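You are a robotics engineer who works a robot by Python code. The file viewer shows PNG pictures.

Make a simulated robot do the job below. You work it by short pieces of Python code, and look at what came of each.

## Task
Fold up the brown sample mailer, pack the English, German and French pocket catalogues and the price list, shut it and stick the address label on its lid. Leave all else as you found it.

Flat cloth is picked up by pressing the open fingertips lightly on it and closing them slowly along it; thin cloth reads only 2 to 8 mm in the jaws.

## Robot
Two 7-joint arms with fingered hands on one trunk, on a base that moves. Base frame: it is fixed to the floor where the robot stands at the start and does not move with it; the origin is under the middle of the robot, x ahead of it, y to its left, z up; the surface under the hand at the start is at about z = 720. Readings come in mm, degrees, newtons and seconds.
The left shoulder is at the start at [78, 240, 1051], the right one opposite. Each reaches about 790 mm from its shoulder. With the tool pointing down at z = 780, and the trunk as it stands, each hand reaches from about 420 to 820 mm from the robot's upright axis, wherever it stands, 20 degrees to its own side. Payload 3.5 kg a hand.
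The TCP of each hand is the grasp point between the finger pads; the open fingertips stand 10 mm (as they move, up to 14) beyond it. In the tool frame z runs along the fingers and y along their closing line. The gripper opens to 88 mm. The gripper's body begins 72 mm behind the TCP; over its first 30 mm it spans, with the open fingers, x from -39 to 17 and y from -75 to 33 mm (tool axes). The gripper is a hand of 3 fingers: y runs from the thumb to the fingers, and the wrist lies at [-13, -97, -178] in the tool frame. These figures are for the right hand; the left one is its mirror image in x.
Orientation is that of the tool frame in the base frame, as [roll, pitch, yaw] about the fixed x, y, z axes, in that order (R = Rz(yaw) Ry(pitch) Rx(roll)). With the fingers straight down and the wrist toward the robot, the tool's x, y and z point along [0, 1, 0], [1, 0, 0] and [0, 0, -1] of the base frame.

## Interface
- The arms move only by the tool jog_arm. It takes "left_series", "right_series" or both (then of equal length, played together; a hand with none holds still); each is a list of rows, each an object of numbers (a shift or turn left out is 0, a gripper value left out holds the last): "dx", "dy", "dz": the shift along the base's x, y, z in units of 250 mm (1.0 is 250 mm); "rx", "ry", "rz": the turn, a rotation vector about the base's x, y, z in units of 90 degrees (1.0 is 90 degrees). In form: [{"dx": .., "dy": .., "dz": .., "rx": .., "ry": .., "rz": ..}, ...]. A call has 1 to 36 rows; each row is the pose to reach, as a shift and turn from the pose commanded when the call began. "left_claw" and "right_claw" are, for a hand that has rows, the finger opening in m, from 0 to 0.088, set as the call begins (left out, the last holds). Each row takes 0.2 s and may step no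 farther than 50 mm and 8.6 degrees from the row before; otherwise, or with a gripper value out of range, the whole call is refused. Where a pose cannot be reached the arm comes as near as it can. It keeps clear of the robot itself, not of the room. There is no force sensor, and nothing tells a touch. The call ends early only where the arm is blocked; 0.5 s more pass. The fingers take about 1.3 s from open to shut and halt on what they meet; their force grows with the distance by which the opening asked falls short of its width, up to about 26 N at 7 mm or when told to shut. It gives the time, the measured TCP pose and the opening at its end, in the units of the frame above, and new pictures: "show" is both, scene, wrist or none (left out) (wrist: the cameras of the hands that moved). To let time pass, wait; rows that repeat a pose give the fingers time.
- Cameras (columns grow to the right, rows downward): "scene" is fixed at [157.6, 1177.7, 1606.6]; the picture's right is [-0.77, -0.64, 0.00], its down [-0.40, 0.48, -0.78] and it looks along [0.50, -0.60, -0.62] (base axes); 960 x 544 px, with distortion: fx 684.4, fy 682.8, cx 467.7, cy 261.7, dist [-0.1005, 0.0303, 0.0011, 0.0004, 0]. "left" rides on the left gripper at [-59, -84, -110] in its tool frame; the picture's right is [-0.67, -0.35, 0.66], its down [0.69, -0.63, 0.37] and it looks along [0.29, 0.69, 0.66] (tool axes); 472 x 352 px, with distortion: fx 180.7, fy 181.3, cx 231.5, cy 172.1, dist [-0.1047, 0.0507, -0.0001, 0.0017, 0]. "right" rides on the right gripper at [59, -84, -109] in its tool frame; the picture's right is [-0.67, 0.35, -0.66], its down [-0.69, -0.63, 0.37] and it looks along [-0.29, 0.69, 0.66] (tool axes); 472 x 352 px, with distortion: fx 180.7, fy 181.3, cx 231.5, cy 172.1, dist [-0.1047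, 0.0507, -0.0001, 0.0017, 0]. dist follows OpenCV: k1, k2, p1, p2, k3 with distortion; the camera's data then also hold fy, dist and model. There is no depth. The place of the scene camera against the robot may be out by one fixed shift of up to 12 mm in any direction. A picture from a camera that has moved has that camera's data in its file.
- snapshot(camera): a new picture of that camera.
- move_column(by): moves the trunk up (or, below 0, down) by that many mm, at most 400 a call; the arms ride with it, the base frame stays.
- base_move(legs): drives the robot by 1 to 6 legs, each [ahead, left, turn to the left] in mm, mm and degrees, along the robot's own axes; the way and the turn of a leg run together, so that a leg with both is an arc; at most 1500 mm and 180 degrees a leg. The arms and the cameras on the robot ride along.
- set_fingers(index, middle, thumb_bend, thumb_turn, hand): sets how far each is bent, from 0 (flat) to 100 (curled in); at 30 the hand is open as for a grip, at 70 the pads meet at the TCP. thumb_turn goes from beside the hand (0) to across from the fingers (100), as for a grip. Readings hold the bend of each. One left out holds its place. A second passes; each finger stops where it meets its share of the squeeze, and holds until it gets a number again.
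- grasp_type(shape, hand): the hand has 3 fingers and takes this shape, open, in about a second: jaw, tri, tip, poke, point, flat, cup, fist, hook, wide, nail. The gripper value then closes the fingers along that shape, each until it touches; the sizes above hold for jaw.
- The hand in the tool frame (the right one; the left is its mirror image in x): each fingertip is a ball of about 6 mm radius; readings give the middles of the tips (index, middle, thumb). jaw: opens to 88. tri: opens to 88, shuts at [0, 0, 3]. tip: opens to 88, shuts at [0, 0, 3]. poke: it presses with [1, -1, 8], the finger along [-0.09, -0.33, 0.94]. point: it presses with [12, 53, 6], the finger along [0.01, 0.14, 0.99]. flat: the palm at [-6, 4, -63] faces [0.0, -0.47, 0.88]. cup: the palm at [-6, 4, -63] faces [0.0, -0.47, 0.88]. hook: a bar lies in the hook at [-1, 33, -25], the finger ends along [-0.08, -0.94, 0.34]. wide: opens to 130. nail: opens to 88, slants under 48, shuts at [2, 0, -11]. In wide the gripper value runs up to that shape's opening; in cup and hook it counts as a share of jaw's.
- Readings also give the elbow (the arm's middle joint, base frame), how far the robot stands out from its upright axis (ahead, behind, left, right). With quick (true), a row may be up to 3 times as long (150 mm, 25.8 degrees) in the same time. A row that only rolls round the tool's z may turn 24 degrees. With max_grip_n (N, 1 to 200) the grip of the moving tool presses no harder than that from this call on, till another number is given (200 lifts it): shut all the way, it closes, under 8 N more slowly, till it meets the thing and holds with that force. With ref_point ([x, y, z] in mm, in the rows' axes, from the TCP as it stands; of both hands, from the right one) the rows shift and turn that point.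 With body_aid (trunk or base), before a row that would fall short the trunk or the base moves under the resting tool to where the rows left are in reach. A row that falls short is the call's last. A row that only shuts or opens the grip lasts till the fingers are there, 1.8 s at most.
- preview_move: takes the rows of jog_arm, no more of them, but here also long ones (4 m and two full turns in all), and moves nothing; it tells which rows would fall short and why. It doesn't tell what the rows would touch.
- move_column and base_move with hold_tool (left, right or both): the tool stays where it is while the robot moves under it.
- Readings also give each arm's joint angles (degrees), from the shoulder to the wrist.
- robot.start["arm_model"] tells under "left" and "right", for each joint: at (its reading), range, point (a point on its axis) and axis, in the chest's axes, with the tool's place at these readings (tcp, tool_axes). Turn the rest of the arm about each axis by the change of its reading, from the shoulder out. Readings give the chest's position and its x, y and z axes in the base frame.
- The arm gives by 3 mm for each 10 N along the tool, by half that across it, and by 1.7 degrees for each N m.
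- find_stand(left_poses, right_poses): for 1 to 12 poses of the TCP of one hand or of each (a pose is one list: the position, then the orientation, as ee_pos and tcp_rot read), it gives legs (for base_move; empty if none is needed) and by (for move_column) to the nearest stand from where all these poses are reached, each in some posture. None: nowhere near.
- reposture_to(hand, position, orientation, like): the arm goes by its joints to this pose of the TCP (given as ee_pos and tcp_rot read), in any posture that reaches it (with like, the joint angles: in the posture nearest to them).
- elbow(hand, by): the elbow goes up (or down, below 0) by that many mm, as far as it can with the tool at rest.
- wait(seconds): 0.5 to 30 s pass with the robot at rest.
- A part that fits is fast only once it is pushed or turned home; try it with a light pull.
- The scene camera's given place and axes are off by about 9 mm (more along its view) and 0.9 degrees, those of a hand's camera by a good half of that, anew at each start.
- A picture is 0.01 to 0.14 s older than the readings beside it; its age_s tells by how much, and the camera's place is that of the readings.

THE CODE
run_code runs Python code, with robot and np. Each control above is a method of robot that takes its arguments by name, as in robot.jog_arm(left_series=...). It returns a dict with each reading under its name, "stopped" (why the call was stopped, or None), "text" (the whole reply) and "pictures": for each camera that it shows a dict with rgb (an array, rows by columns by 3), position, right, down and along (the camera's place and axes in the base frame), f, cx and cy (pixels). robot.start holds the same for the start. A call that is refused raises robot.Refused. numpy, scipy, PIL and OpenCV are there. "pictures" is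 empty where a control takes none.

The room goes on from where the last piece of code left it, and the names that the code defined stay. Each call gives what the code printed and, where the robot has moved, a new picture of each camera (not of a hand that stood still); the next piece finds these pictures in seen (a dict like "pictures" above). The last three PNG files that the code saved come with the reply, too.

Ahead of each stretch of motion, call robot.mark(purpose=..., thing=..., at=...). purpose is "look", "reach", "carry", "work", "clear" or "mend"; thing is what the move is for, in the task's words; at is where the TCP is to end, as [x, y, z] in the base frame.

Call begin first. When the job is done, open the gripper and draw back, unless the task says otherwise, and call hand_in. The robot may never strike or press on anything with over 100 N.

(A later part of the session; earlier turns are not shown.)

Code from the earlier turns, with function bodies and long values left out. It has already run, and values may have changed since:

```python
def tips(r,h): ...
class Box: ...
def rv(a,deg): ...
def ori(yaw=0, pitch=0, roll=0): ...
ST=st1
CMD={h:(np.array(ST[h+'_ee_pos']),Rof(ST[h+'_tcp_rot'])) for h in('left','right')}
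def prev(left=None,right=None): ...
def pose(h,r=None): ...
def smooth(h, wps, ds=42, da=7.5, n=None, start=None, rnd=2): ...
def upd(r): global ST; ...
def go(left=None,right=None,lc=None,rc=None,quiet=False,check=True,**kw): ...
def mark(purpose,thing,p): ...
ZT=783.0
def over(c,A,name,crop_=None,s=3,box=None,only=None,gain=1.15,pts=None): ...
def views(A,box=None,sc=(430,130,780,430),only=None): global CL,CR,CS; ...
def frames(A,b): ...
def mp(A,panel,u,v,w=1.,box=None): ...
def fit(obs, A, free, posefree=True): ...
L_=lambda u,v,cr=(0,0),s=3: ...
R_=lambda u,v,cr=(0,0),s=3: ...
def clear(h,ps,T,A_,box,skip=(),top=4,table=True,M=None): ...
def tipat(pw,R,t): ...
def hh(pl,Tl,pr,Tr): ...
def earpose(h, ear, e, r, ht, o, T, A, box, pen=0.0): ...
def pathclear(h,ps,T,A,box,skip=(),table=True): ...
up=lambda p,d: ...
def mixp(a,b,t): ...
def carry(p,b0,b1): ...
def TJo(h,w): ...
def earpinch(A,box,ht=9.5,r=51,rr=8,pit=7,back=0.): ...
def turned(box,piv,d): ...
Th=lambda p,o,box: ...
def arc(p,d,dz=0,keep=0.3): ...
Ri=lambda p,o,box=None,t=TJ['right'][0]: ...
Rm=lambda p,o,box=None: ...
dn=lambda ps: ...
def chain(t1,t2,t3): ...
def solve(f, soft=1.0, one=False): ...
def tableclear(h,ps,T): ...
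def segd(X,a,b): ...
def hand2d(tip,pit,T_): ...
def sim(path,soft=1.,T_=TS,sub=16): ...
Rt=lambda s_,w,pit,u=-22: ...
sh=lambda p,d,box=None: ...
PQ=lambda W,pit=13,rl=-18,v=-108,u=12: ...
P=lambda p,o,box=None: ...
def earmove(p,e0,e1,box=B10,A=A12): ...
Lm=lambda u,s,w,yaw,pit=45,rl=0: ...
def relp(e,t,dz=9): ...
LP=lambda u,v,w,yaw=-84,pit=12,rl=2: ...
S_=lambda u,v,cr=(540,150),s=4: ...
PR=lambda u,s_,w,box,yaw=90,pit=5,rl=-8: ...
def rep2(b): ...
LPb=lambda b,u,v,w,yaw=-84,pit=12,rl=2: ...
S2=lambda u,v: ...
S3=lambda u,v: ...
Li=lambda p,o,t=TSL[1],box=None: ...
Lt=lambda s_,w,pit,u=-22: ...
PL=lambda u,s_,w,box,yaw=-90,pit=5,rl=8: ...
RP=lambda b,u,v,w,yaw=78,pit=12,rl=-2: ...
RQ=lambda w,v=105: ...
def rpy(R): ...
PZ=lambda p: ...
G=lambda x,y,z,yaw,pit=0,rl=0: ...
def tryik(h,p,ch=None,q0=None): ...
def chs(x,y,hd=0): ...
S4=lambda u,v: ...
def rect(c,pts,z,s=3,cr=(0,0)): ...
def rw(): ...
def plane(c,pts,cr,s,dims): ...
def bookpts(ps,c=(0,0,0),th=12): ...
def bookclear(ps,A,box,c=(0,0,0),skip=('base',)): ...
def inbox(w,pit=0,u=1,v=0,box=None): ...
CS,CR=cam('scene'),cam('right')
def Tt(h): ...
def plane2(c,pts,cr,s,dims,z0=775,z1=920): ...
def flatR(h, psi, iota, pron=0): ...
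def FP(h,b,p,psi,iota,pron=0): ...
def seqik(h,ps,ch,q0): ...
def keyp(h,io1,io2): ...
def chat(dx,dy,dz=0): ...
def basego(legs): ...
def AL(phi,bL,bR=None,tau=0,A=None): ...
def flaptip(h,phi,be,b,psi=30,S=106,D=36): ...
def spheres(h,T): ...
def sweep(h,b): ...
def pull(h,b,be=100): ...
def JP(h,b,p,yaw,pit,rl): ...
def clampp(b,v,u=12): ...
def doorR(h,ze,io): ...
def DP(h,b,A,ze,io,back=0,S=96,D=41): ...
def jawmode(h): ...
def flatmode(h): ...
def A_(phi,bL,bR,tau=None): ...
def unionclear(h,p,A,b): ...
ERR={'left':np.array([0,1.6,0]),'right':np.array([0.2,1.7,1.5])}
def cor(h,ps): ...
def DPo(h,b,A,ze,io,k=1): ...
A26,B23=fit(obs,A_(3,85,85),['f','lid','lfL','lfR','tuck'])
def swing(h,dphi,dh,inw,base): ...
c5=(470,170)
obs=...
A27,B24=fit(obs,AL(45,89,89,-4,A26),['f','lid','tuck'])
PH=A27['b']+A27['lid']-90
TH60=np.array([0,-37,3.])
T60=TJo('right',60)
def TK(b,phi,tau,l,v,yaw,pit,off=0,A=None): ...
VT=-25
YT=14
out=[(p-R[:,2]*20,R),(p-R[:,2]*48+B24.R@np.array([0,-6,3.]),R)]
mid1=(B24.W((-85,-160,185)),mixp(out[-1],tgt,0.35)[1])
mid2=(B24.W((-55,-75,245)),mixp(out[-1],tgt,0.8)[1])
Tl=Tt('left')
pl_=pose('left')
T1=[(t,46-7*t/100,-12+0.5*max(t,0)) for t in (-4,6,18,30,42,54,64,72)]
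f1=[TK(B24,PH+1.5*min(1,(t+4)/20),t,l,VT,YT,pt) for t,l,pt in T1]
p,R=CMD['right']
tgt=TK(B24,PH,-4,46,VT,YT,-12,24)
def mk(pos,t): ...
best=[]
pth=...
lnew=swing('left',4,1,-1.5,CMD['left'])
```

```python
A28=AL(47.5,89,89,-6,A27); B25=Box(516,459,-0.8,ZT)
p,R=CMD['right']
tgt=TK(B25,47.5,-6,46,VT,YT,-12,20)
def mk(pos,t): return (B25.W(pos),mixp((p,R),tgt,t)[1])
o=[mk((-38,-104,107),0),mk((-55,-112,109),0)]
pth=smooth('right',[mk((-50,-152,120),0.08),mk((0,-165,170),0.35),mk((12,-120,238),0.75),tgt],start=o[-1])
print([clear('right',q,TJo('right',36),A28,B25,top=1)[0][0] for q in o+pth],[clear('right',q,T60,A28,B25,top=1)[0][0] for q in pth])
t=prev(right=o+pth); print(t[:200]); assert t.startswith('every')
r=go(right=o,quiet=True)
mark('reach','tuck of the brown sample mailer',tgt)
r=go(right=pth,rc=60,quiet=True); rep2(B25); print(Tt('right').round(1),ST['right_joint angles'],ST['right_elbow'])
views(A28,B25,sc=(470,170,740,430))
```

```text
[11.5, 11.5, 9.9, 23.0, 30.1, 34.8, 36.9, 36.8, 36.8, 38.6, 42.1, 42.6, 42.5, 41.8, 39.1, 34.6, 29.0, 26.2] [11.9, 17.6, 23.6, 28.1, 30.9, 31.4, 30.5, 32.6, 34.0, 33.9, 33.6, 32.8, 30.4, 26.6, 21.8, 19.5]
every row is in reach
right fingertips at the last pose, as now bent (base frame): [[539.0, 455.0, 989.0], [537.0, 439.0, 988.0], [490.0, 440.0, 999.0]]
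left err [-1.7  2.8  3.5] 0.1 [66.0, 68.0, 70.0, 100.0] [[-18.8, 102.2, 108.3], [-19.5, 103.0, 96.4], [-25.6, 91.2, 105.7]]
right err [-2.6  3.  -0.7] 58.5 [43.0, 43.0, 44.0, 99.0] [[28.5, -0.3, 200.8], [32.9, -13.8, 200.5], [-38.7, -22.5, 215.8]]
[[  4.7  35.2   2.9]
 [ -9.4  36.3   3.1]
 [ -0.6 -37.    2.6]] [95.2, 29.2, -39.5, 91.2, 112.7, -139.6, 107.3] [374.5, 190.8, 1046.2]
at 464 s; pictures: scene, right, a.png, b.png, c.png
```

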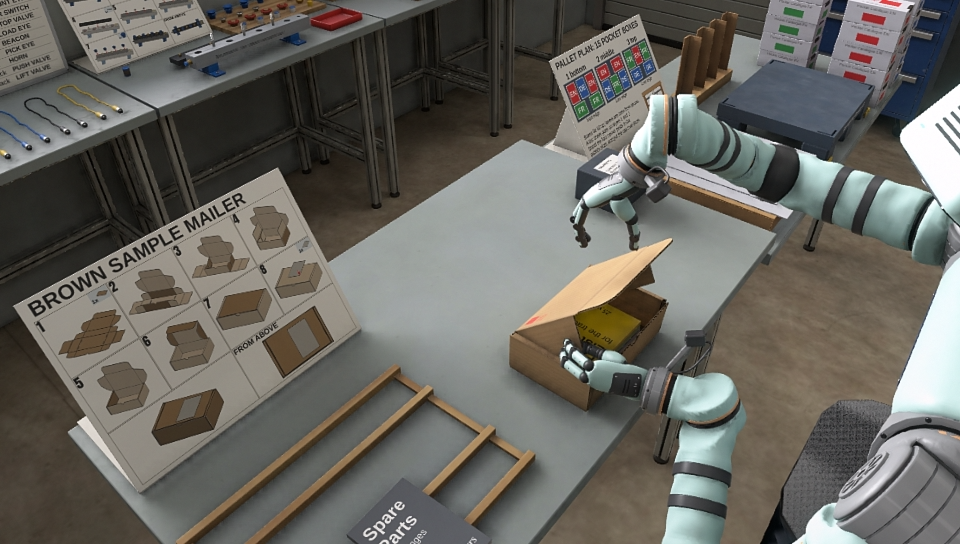

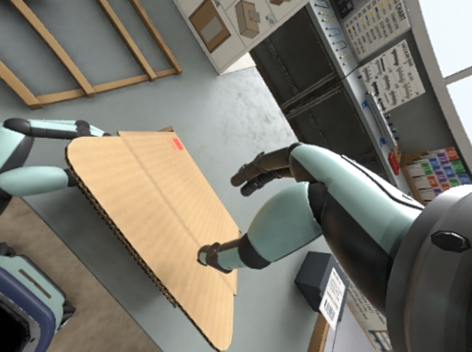

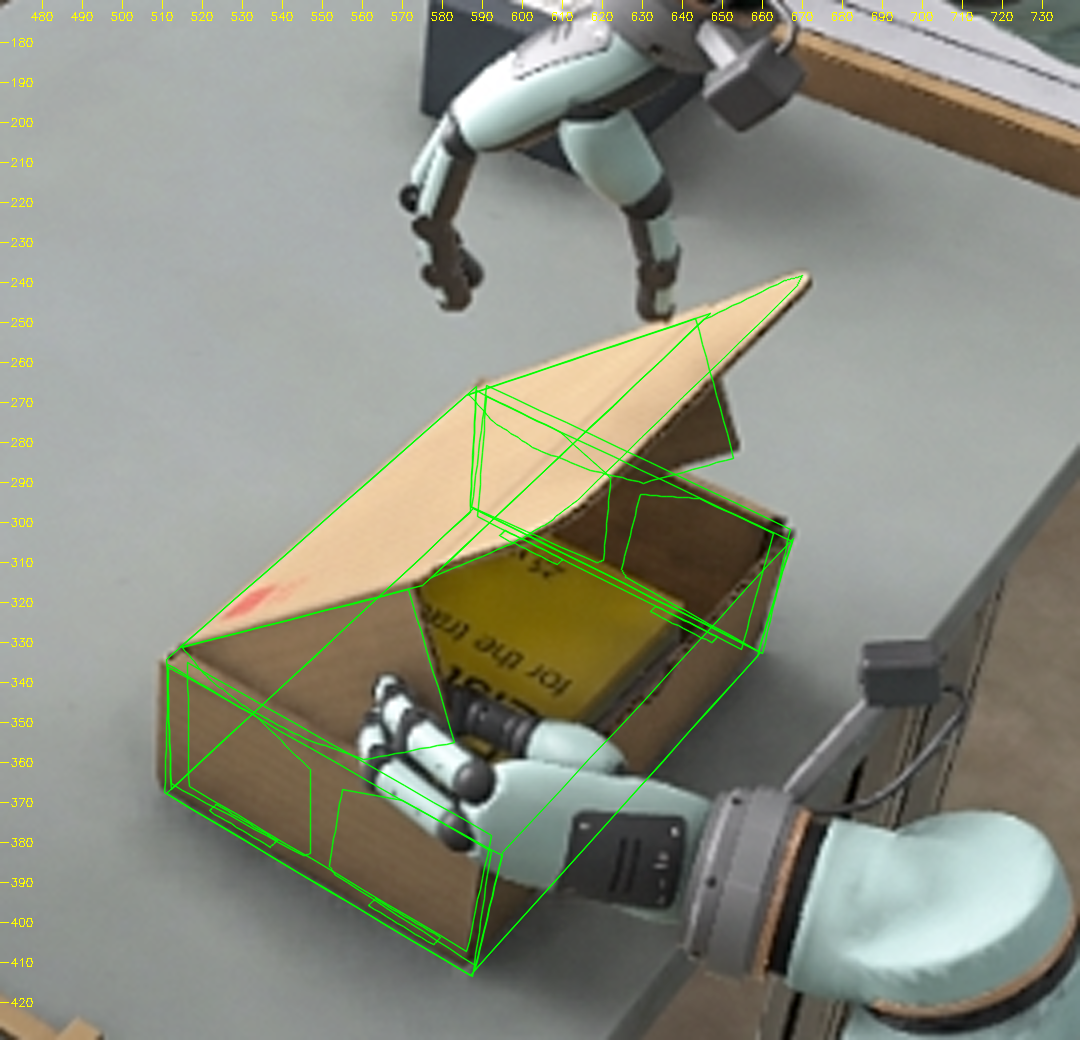

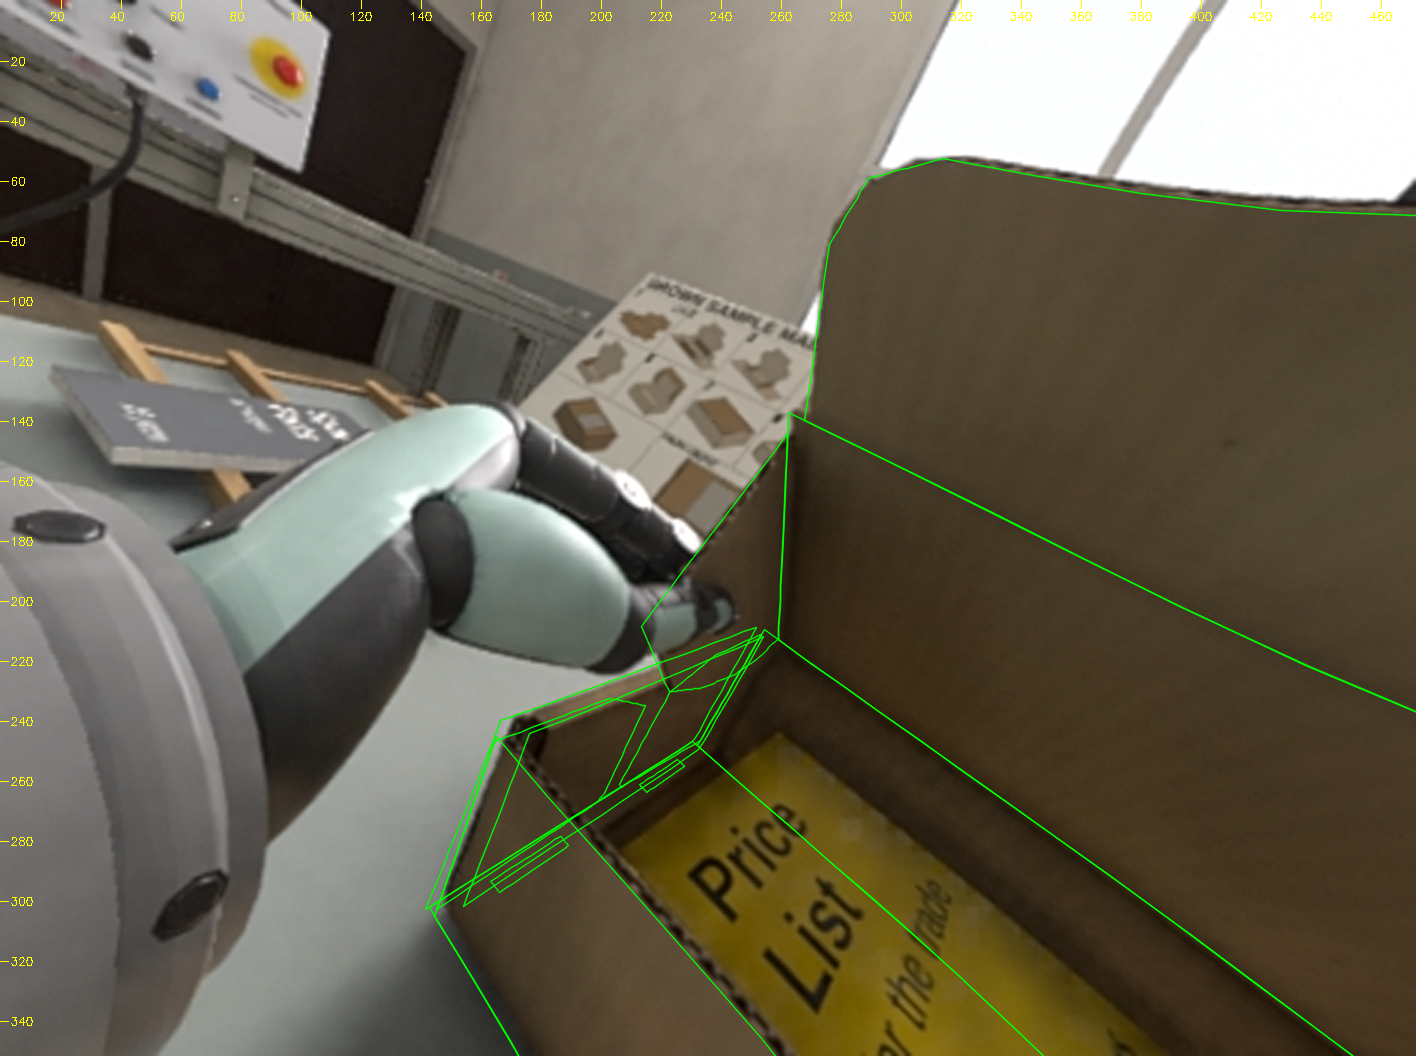

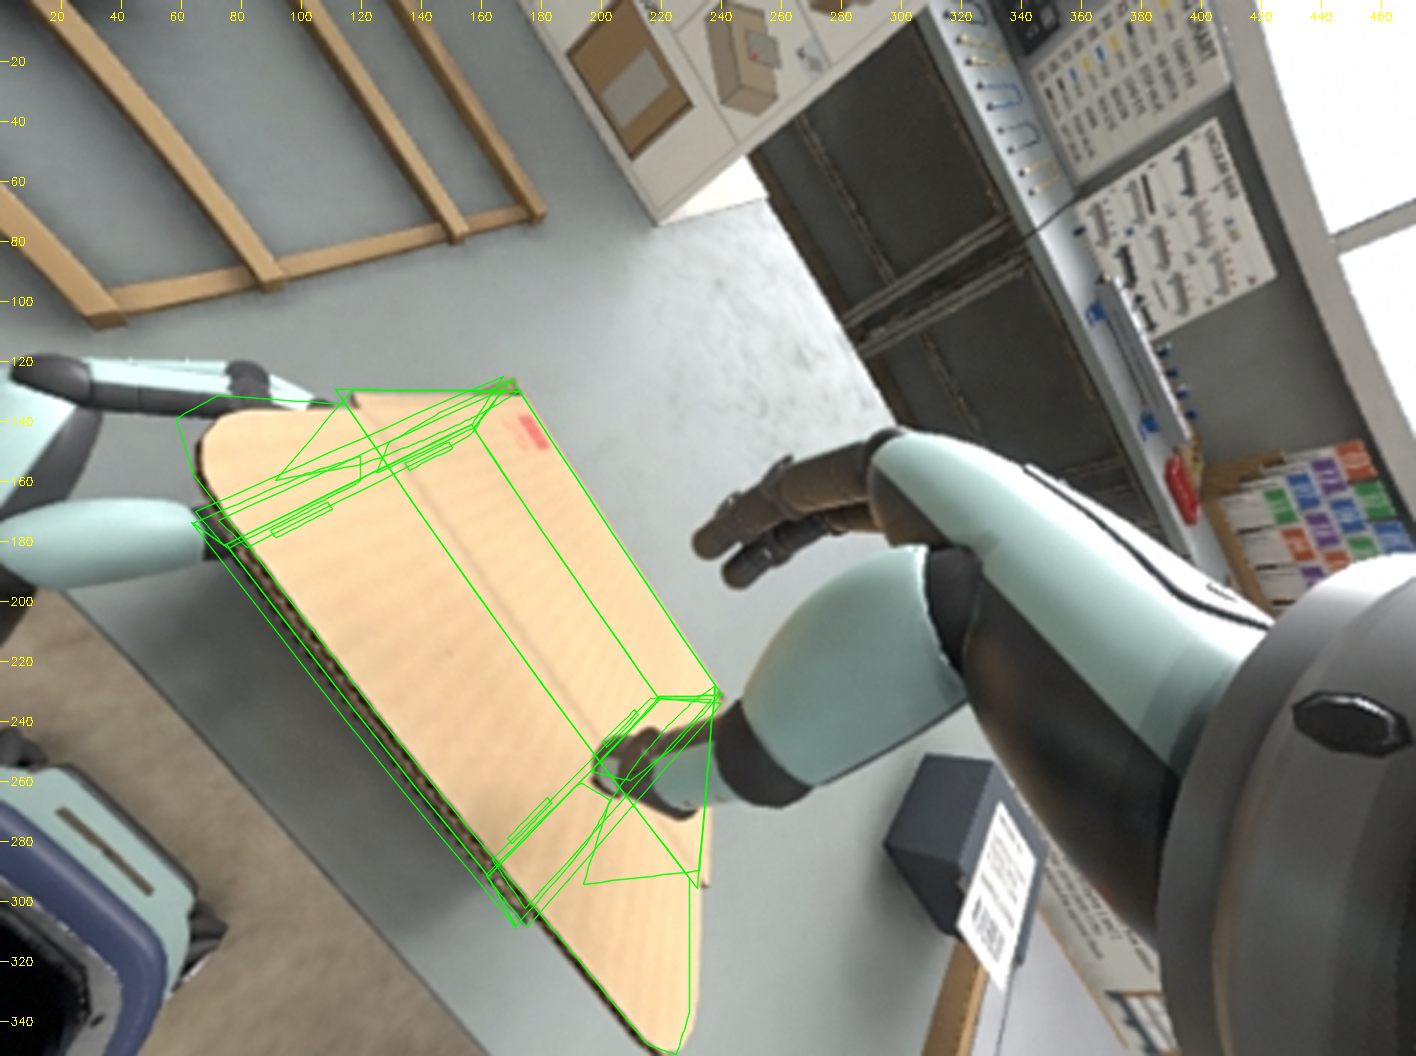

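```python
ERR['right']=np.array([-2.4,2.5,0])
T1=[(47.5,-6,6),(48.5,-3,0),(50.5,7,-1),(52,19,-2),(52,31,-2),(52,43,-2),(52,54,-2),(52,62,-2)]
f1=cor('right',[TK(B25,ph,t,46-7*max(t,0)/100,VT,YT,-12+0.5*max(t,0),off,A28) for ph,t,off in T1])
mark('work','tuck of the brown sample mailer',f1[-1])
r=go(right=f1,quiet=True); rep2(B25); print(Tt('right').round(1),Tt('left').round(1))
A29=AL(52,89,89,60,A28); views(A29,B25,sc=(470,170,740,430))
```

```text
left err [-0.9  2.4 -0.7] 0.1 [68.0, 69.0, 70.0, 100.0] [[-17.6, 99.9, 105.1], [-20.1, 102.5, 91.7], [-25.3, 90.6, 99.6]]
right err [0.1 1.9 2.4] 62.7 [43.0, 43.0, 41.0, 99.0] [[-6.2, -4.7, 169.5], [-1.7, -18.1, 169.7], [-70.3, -26.1, 146.5]]
[[  4.7  35.2   2.9]
 [ -9.4  36.3   3.1]
 [ -0.9 -36.    2.5]] [[-5.8  8.2  4.1]
 [ 8.   6.2  3.6]
 [-2.6 -4.5  1.5]]
at 466 s; pictures: scene, right, left, a.png, b.png, c.png
```

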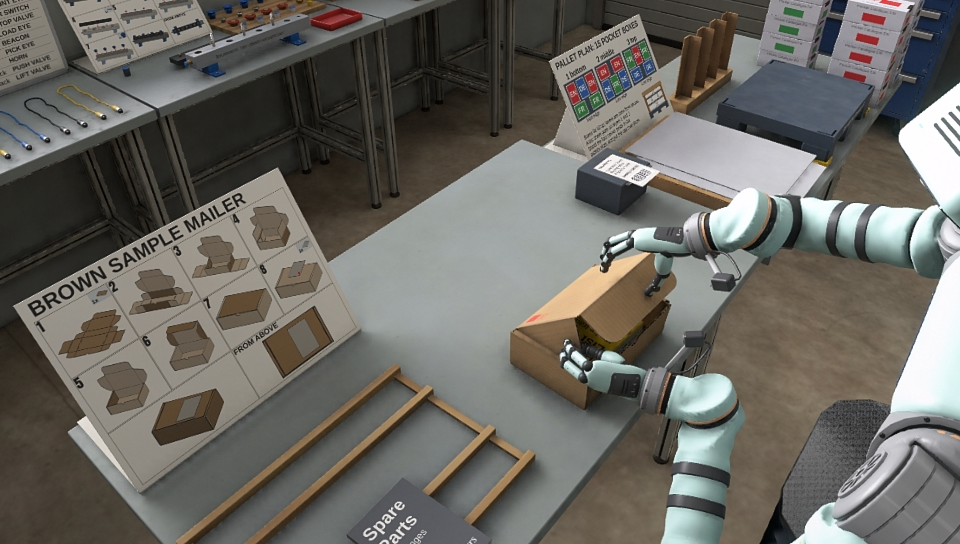

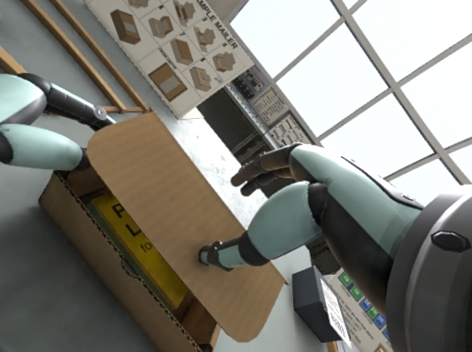

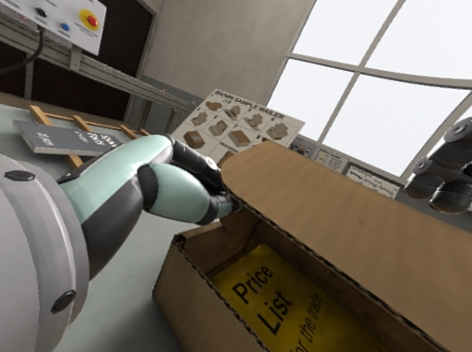

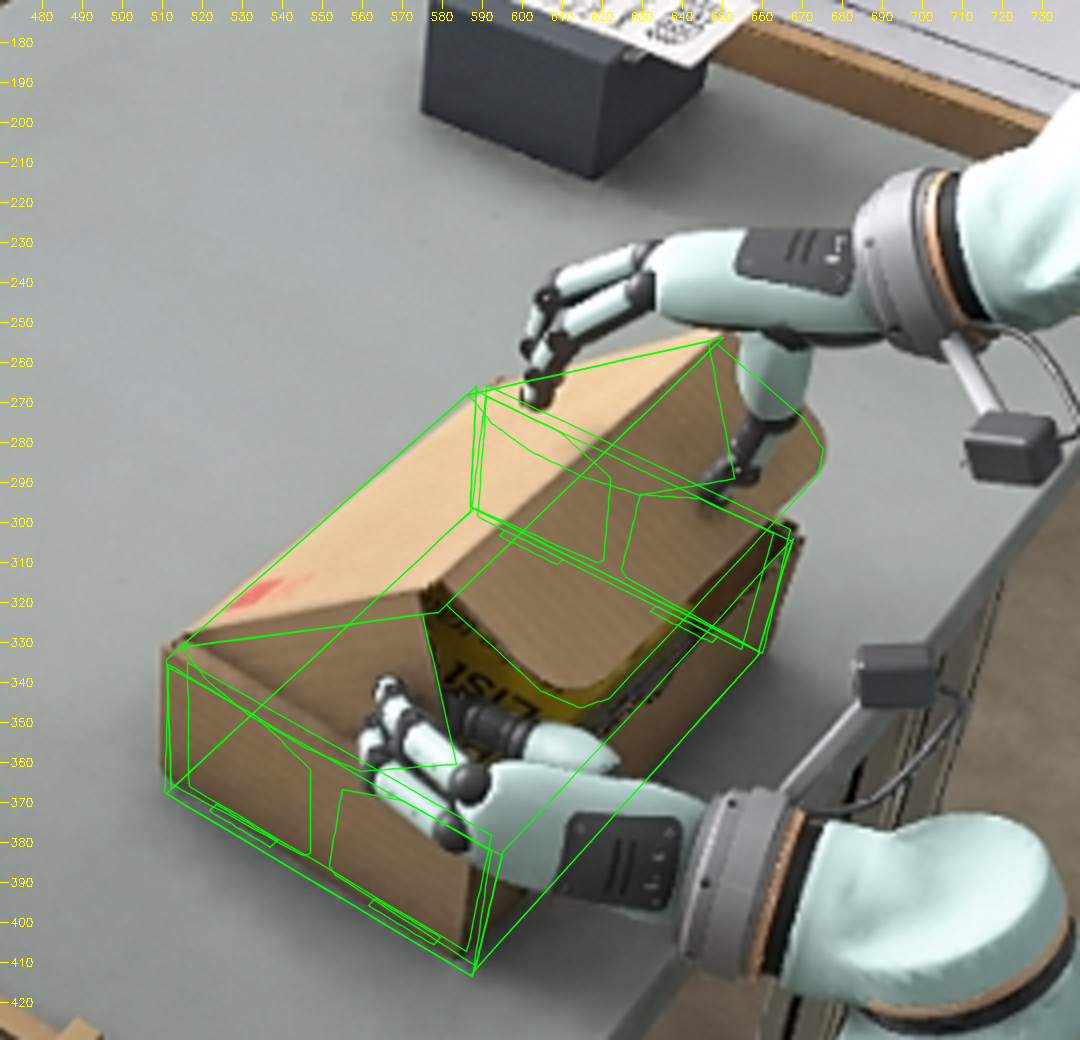

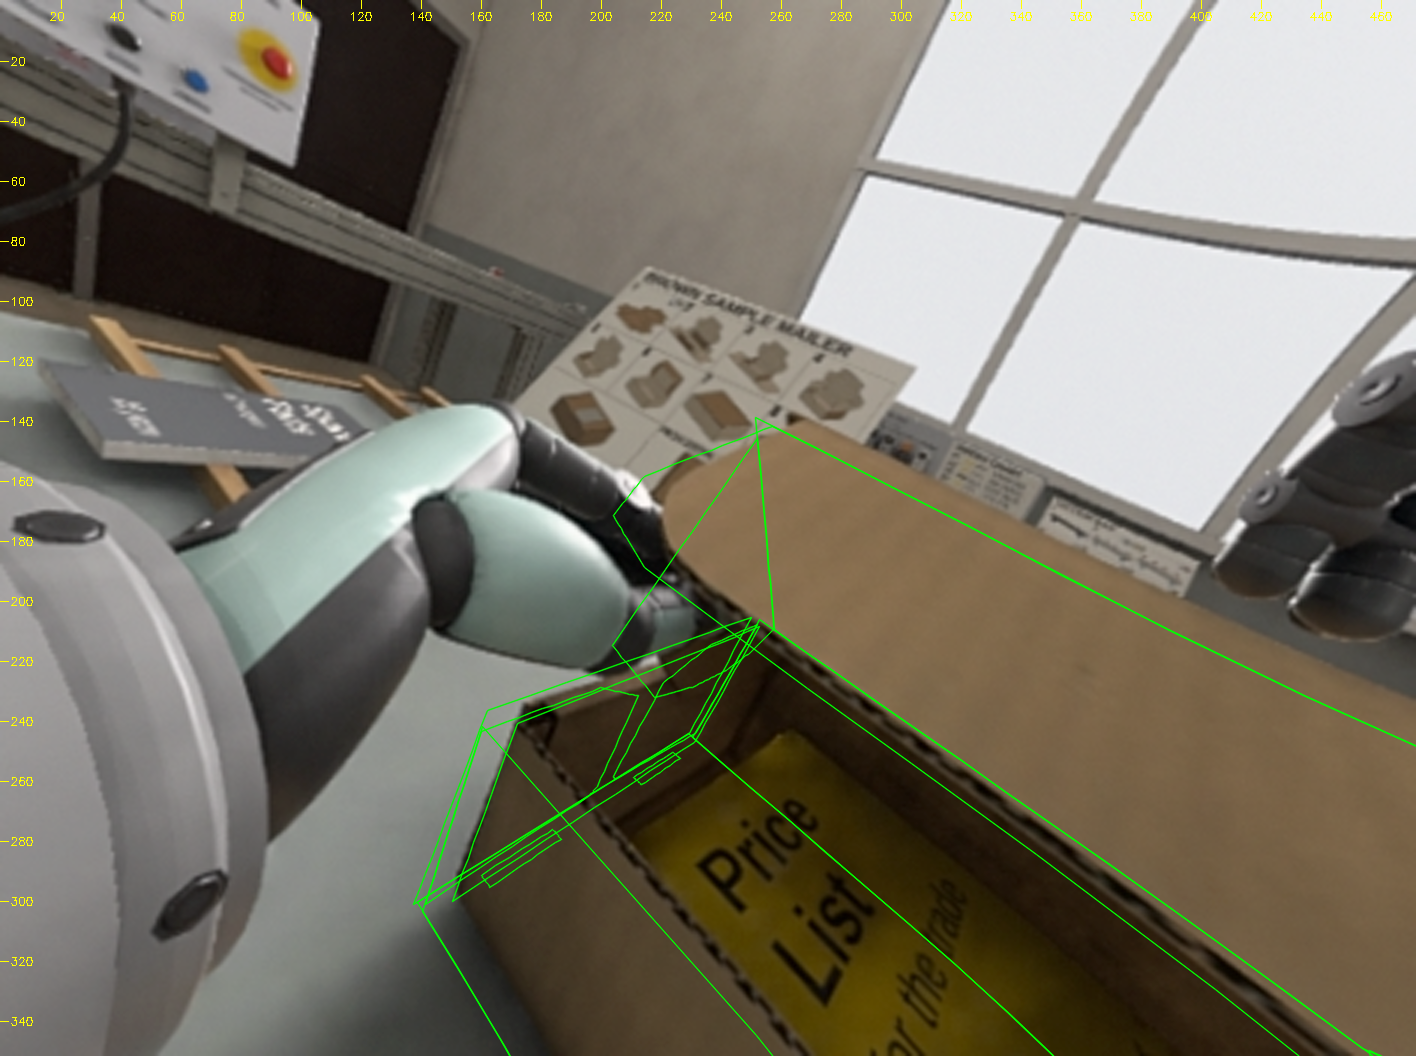

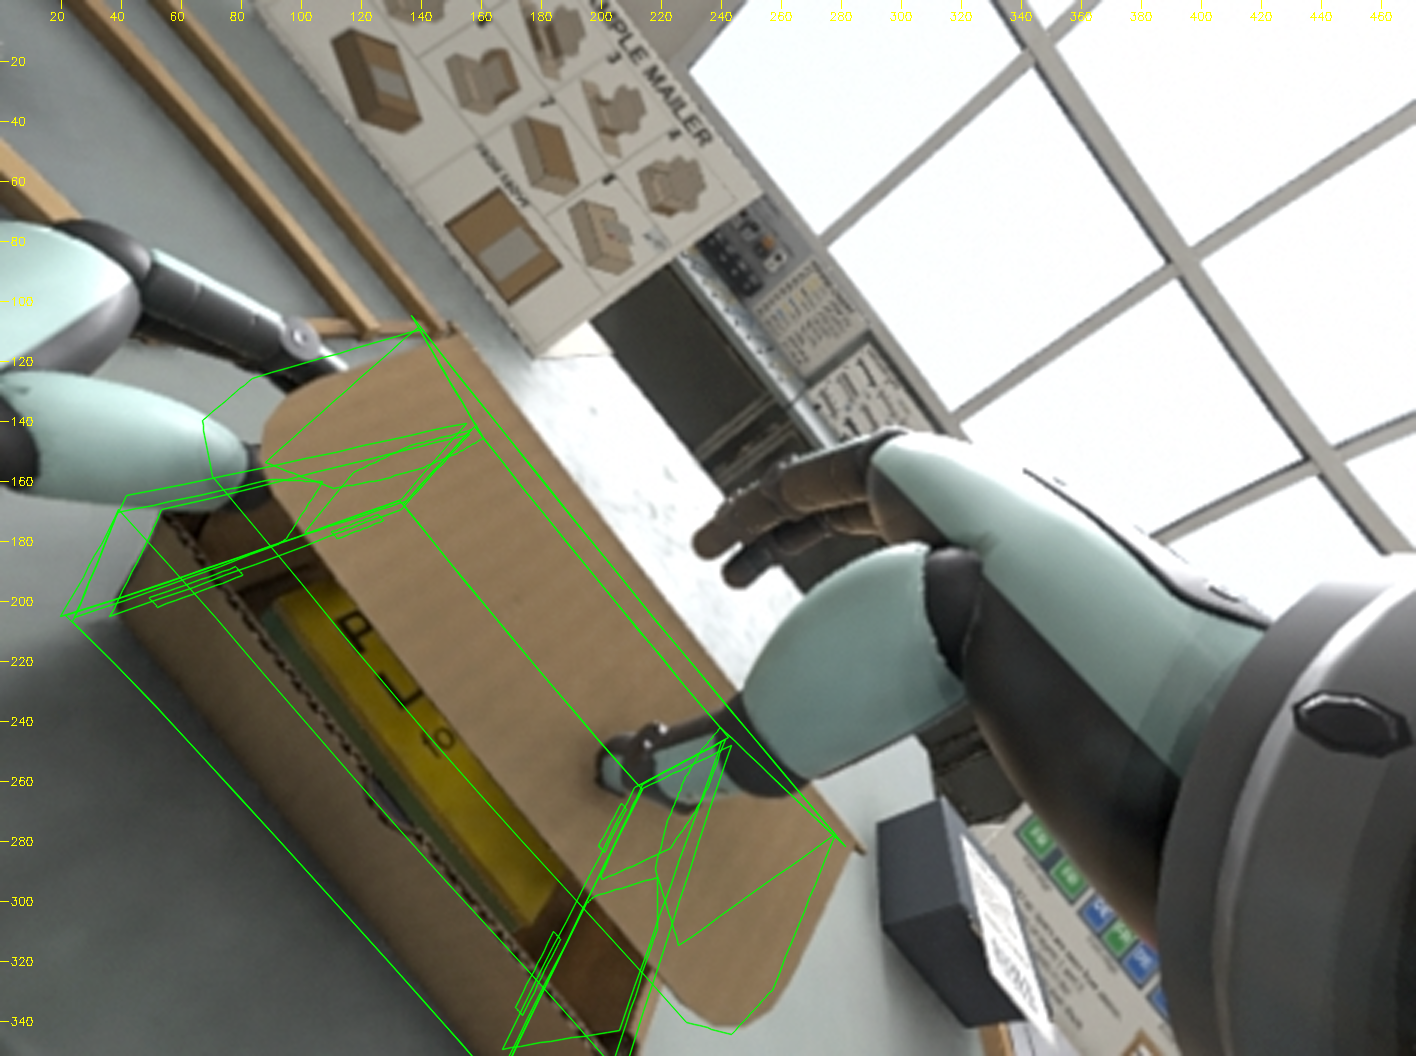

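```python
obs=[(*S_(163,778,c5,4),'base',(71,110)),(*S_(462,962,c5,4),'base',(-71,110)),(*S_(803,540,c5,4),'f',(-139.5,-107)),(*S_(420,590,c5,4),'lid',(278.5,99)),(*S_(724,331,c5,4),'lid',(278.5,-99)),
(*S_(640,648,c5,4),'tuck',(340,-76),(340,76)),(*S_(790,505,c5,4),'tuck',(340,-76),(340,76)),
(*L_(790,416),'lid',(278.5,99)),(*L_(527,722),'f',(-139.5,107)),(*L_(900,715),'tuck',(340,-76),(340,76)),(*L_(1250,960),'tuck',(340,-76),(340,76)),(*L_(457,902),'base',(-71,110)),
(*R_(455,322),'lid',(278.5,99)),(*R_(865,853),'lid',(278.5,-99)),(*R_(160,512),'f',(-139.5,107)),(*R_(340,605),'tuck',(340,-76),(340,76)),(*R_(600,925),'tuck',(340,-76),(340,76)),(*R_(112,615),'base',(-71,110)),(*R_(520,965),'f',(-139.5,-107),(-139.5,107))]
B=B25
A29,B26=fit(obs,A29,['f','b','lid','tuck']); PH=A29['b']+A29['lid']-90; print(PH)
def onpanel(h,A,b,k,o=278.5):
    F=frames(A,b)[k]; T=tips(ST,h); q=(np.linalg.inv(F)@np.c_[T,np.ones(3)].T).T[:,:3]; return np.c_[q[:,0]-o,q[:,1],q[:,2]-1].round(1).tolist()
print(onpanel('right',A29,B26,'tuck')); rep2(B26)
print(clear('left',pose('left'),Tt('left'),A29,B26,skip=('lfL',),top=3))
over(CR,A29,'c.png',None,3,B26,None)
```

```text
shift [ 2.4 -6.4 -2.5] pose [518.4 452.6 783. ] -3.3 {'f': np.float64(86.0), 'b': np.float64(87.5), 'lid': np.float64(52.9), 'tuck': np.float64(63.0)} res [3.6 1.9 1.5 2.6 3.5 3.  3.  1.1 2.9 0.  0.6 3.3 2.2 1.3 0.4 3.3 2.8 2.1 0.1]
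50.33564886027776
[[-25.9, 1.4, -0.8], [-30.5, -11.9, 1.0], [41.2, -22.9, -4.7]]
left err [-1.   2.3 -0.7] 0.1 [68.0, 69.0, 70.0, 100.0] [[-24.7, 105.3, 105.1], [-27.4, 107.8, 91.7], [-32.1, 95.6, 99.6]]
right err [0.  1.9 2.4] 62.7 [43.0, 43.0, 41.0, 99.0] [[-8.7, 1.4, 169.5], [-3.7, -11.9, 169.7], [-71.8, -22.9, 146.5]]
[(14.3, 'oL', 'mid7'), (14.6, 'iL', 'mid7'), (16.1, 'tuck', 'th2')]
at 466 s; pictures: c.png
```

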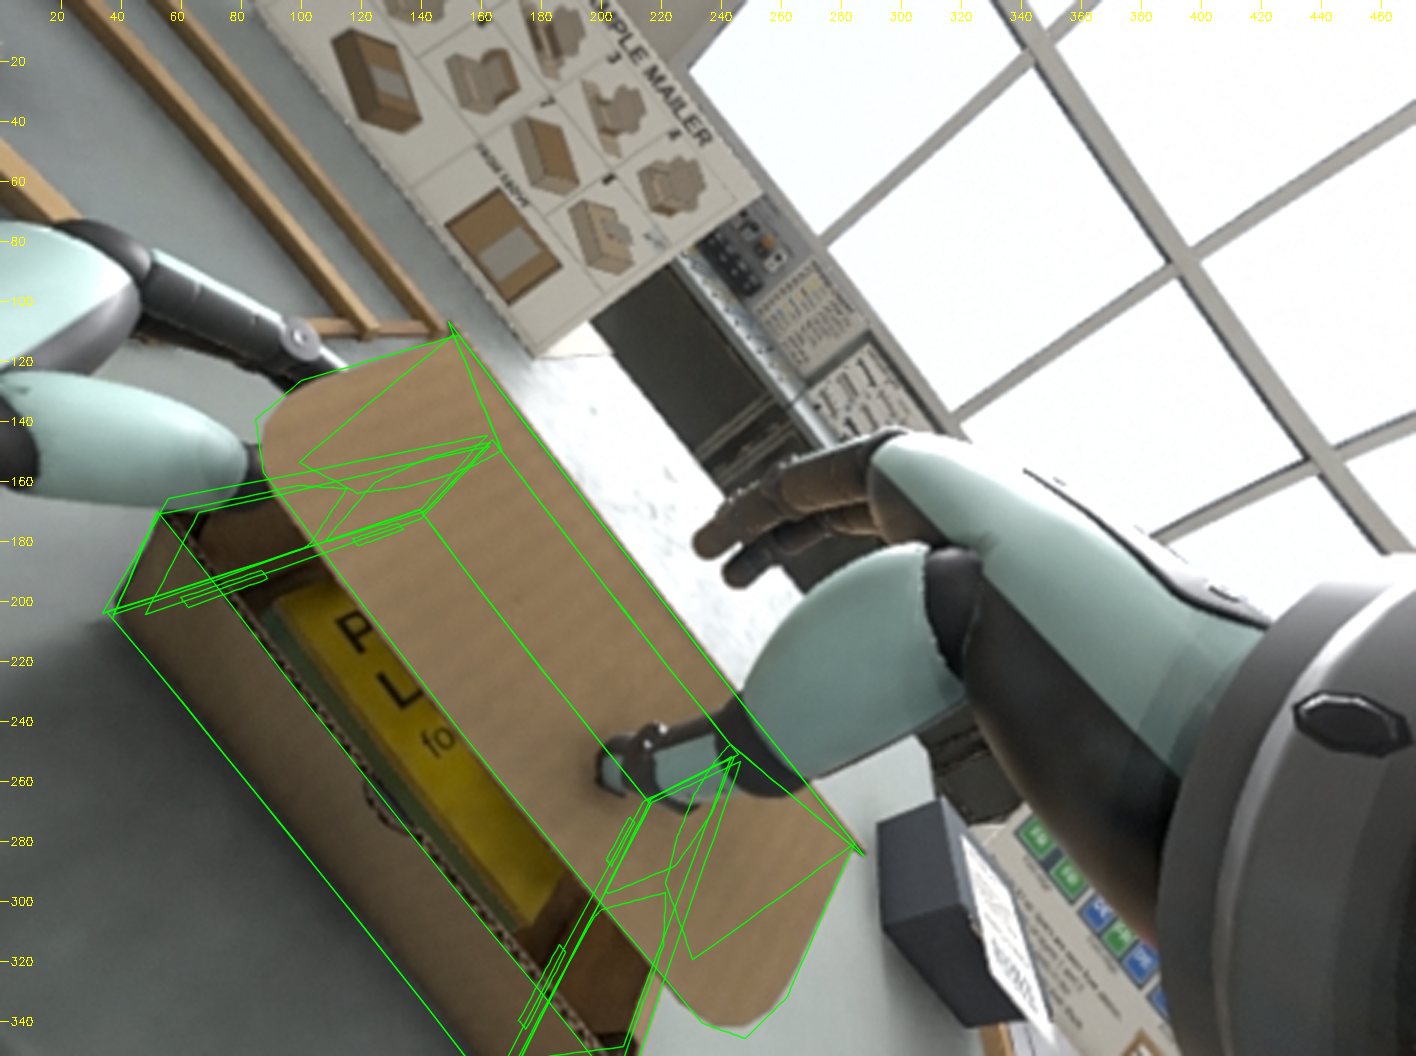

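```python
TS0=TJo('left',0); print(TS0)
def LT(b,phi,s,v,yaw,tilt,off=0,A=None,T=TS0):
    # shut left hand standing on the lid's outer face; tilt>0 leans the wrist back over the hinge
    Aq=AL(phi,89,89,0,A or A29); F=frames(Aq,b)['lid']; n=-F[:3,2]
    R=b.R@rv([0,1,0],tilt)@ori(yaw,0,0); c=T.mean(0); P0=(F@[140.5+s,v,1,1])[:3]
    d=((T-c)@R.T@n).min()
    return (P0+n*(7.5+off-d)-R@c,R)
def TKa(b,ph,t,off=-2,A=None,l0=45.5): return TK(b,ph,t,l0-7*t/100,-23,YT,-12+0.5*t,off,A or A29)
rp=TKa(B26,50.5,68)
p,R=CMD['left']; tg=LT(B26,50.5,60,45,-60,10,14)
def mk(pos,t): return (B26.W(pos),mixp((p,R),tg,t)[1])
print(B26.L(p))
o=[mk((-45,104,99),0),mk((-61,114,100),0)]
pth=smooth('left',[mk((-55,152,110),0.08),mk((0,160,150),0.4),mk((38,105,160),0.8),tg],start=o[-1])
Aq=AL(50.5,89,89,68,A29)
print([clear('left',q,TJo('left',36),Aq,B26,top=1)[0] for q in o+pth[:5]],[clear('left',q,TS0,Aq,B26,top=1)[0][0] for q in pth])
print([hh(q,TJo('left',20),rp,T60)[0] for q in o+pth])
T3=[(51,76),(53,85),(56,94),(60,101),(63,104),(66,104),(69,102),(72,99)]
l3=[LT(B26,ph,60,45,-60,10-(ph-50.5)*0.5,-3) for ph,t in T3]; r3=[TKa(B26,ph,t) for ph,t in T3]
for (ph,t),a,b_ in zip(T3,l3,r3):
    Aq=AL(ph,89,89,t,A29); print(ph,t,B26.L(mp(Aq,'tuck',340,0,1,B26)).round(1),B26.L(b_[0]+b_[1]@TH60).round(1),clear('right',b_,T60,Aq,B26,top=3),hh(a,TS0,b_,T60))
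print(prev(left=o+pth+l3,right=[rp]*(len(o)+len(pth))+r3)[:400])
```

```text
[[-5.  6.  3.]
 [ 9.  7.  3.]
 [-0. -7.  3.]]
[-31.12721671  98.61716633  99.23903962]
[(13.0, 'lfL', 'th7'), (12.6, 'lfL', 'th7'), (10.2, 'lfL', 'th7'), (20.7, 'lfL', 'th7'), (26.4, 'lfL', 'th7'), (30.8, 'lfL', 'th7'), (34.4, 'lfL', 'th7')] [18.3, 33.0, 38.6, 42.5, 44.7, 45.5, 45.2, 42.7, 40.3, 37.5, 34.3, 31.7, 29.1, 27.6, 26.8, 25.3, 21.8, 16.9, 14.5]
[50.1, 55.5, 64.2, 77.5, 85.7, 93.4, 100.8, 108.3, 115.8, 121.7, 127.3, 127.5, 120.2, 112.7, 104.7, 96.7, 88.3, 77.7, 66.5, 56.5, 53.2]
51 76 [-82.3  -0.  120.3] [-68.6 -23.  137.5] [(-2.7, 'tuck', 'th7'), (19.0, 'lid', 'idx7'), (60.5, 'f', 'th7')] (43.1, 'idx2', 'idx7')
53 85 [-77.3   0.  107.8] [-66.7 -23.  127.8] [(-2.7, 'tuck', 'th7'), (19.2, 'lid', 'idx7'), (51.2, 'f', 'th7')] (41.5, 'idx2', 'idx7')
56 94 [-71.1  -0.   94.3] [-64.5 -23.  116.6] [(-2.6, 'tuck', 'th7'), (19.8, 'lid', 'idx7'), (40.8, 'f', 'th7')] (39.2, 'idx2', 'idx7')
60 101 [-65.4  -0.   81.3] [-63.1 -23.  104.9] [(-2.5, 'tuck', 'th7'), (20.2, 'lid', 'idx7'), (30.1, 'f', 'th7')] (36.9, 'idx2', 'idx7')
63 104 [-62.7  -0.   73.2] [-62.8 -23.   97.1] [(-2.5, 'tuck', 'th7'), (20.0, 'lid', 'idx7'), (23.1, 'f', 'th7')] (35.1, 'idx3', 'idx7')
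66 104 [-62.7  -0.   66. ] [-64.  -23.   89.9] [(-2.4, 'tuck', 'th7'), (16.2, 'f', 'th7'), (18.5, 'lid', 'idx7')] (33.9, 'idx3', 'idx7')
69 102 [-64.4  -0.   59.1] [-66.2 -23.   82.9] [(-2.4, 'tuck', 'th7'), (9.2, 'f', 'th7'), (15.9, 'lid', 'idx7')] (33.5, 'idx3', 'idx7')
72 99 [-66.8   0.   52.3] [-68.6 -23.   75.8] [(-2.4, 'tuck', 'th7'), (2.6, 'f', 'th7'), (12.6, 'lid', 'idx7')] (33.1, 'idx4', 'idx7')
every row is in reach
left fingertips at the last pose, as now bent (base frame): [[535.0, 489.0, 877.0], [547.0, 497.0, 877.0], [532.0, 501.0, 879.0]]
right fingertips at the last pose, as now bent (base frame): [[504.0, 451.0, 905.0], [507.0, 436.0, 905.0], [449.0, 435.0, 860.0]]
at 466 s; pictures: scene
```

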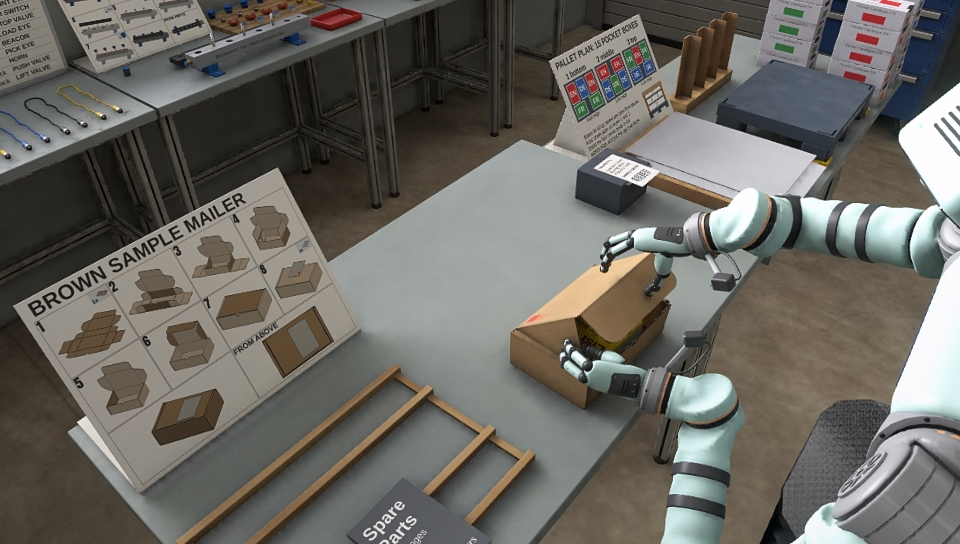

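```python
ref=TKa(B26,50.3,63); dR=CMD['right'][0]+CMD['right'][1]@TH60-(ref[0]+ref[1]@TH60); print(dR.round(1))
def RK(b,ph,t,**k): p,R=TKa(b,ph,t,**k); return (p+dR,R)
mark('clear','left lid flap of the brown sample mailer',o[-1])
r=go(left=[CMD['left']],right=[RK(B26,50.5,68)],lc=36,quiet=True)
if Tt('left')[2,1]>-20: r=upd(robot.wait(seconds=0.5))
rep2(B26); print(Tt('left').round(1))
A30=AL(50.5,89,89,68,A29); views(A30,B26,sc=(470,170,740,430))
```

```text
[-0.9 -1.3 -4. ]
left err [-0.9  0.7  1.5] 33.6 [53.0, 54.0, 55.0, 100.0] [[-20.0, 118.1, 110.7], [-21.9, 121.3, 97.6], [-39.3, 76.7, 94.8]]
right err [-1.9 -0.1  2.3] 59.1 [43.0, 43.0, 43.0, 99.0] [[-9.8, -3.8, 169.3], [-5.4, -17.2, 169.5], [-75.7, -24.6, 142.0]]
[[ -5.1  23.7   2.8]
 [  8.5  22.7   2.8]
 [ -0.5 -24.4   1.9]]
at 467 s; pictures: scene, right, left, a.png, b.png, c.png
```

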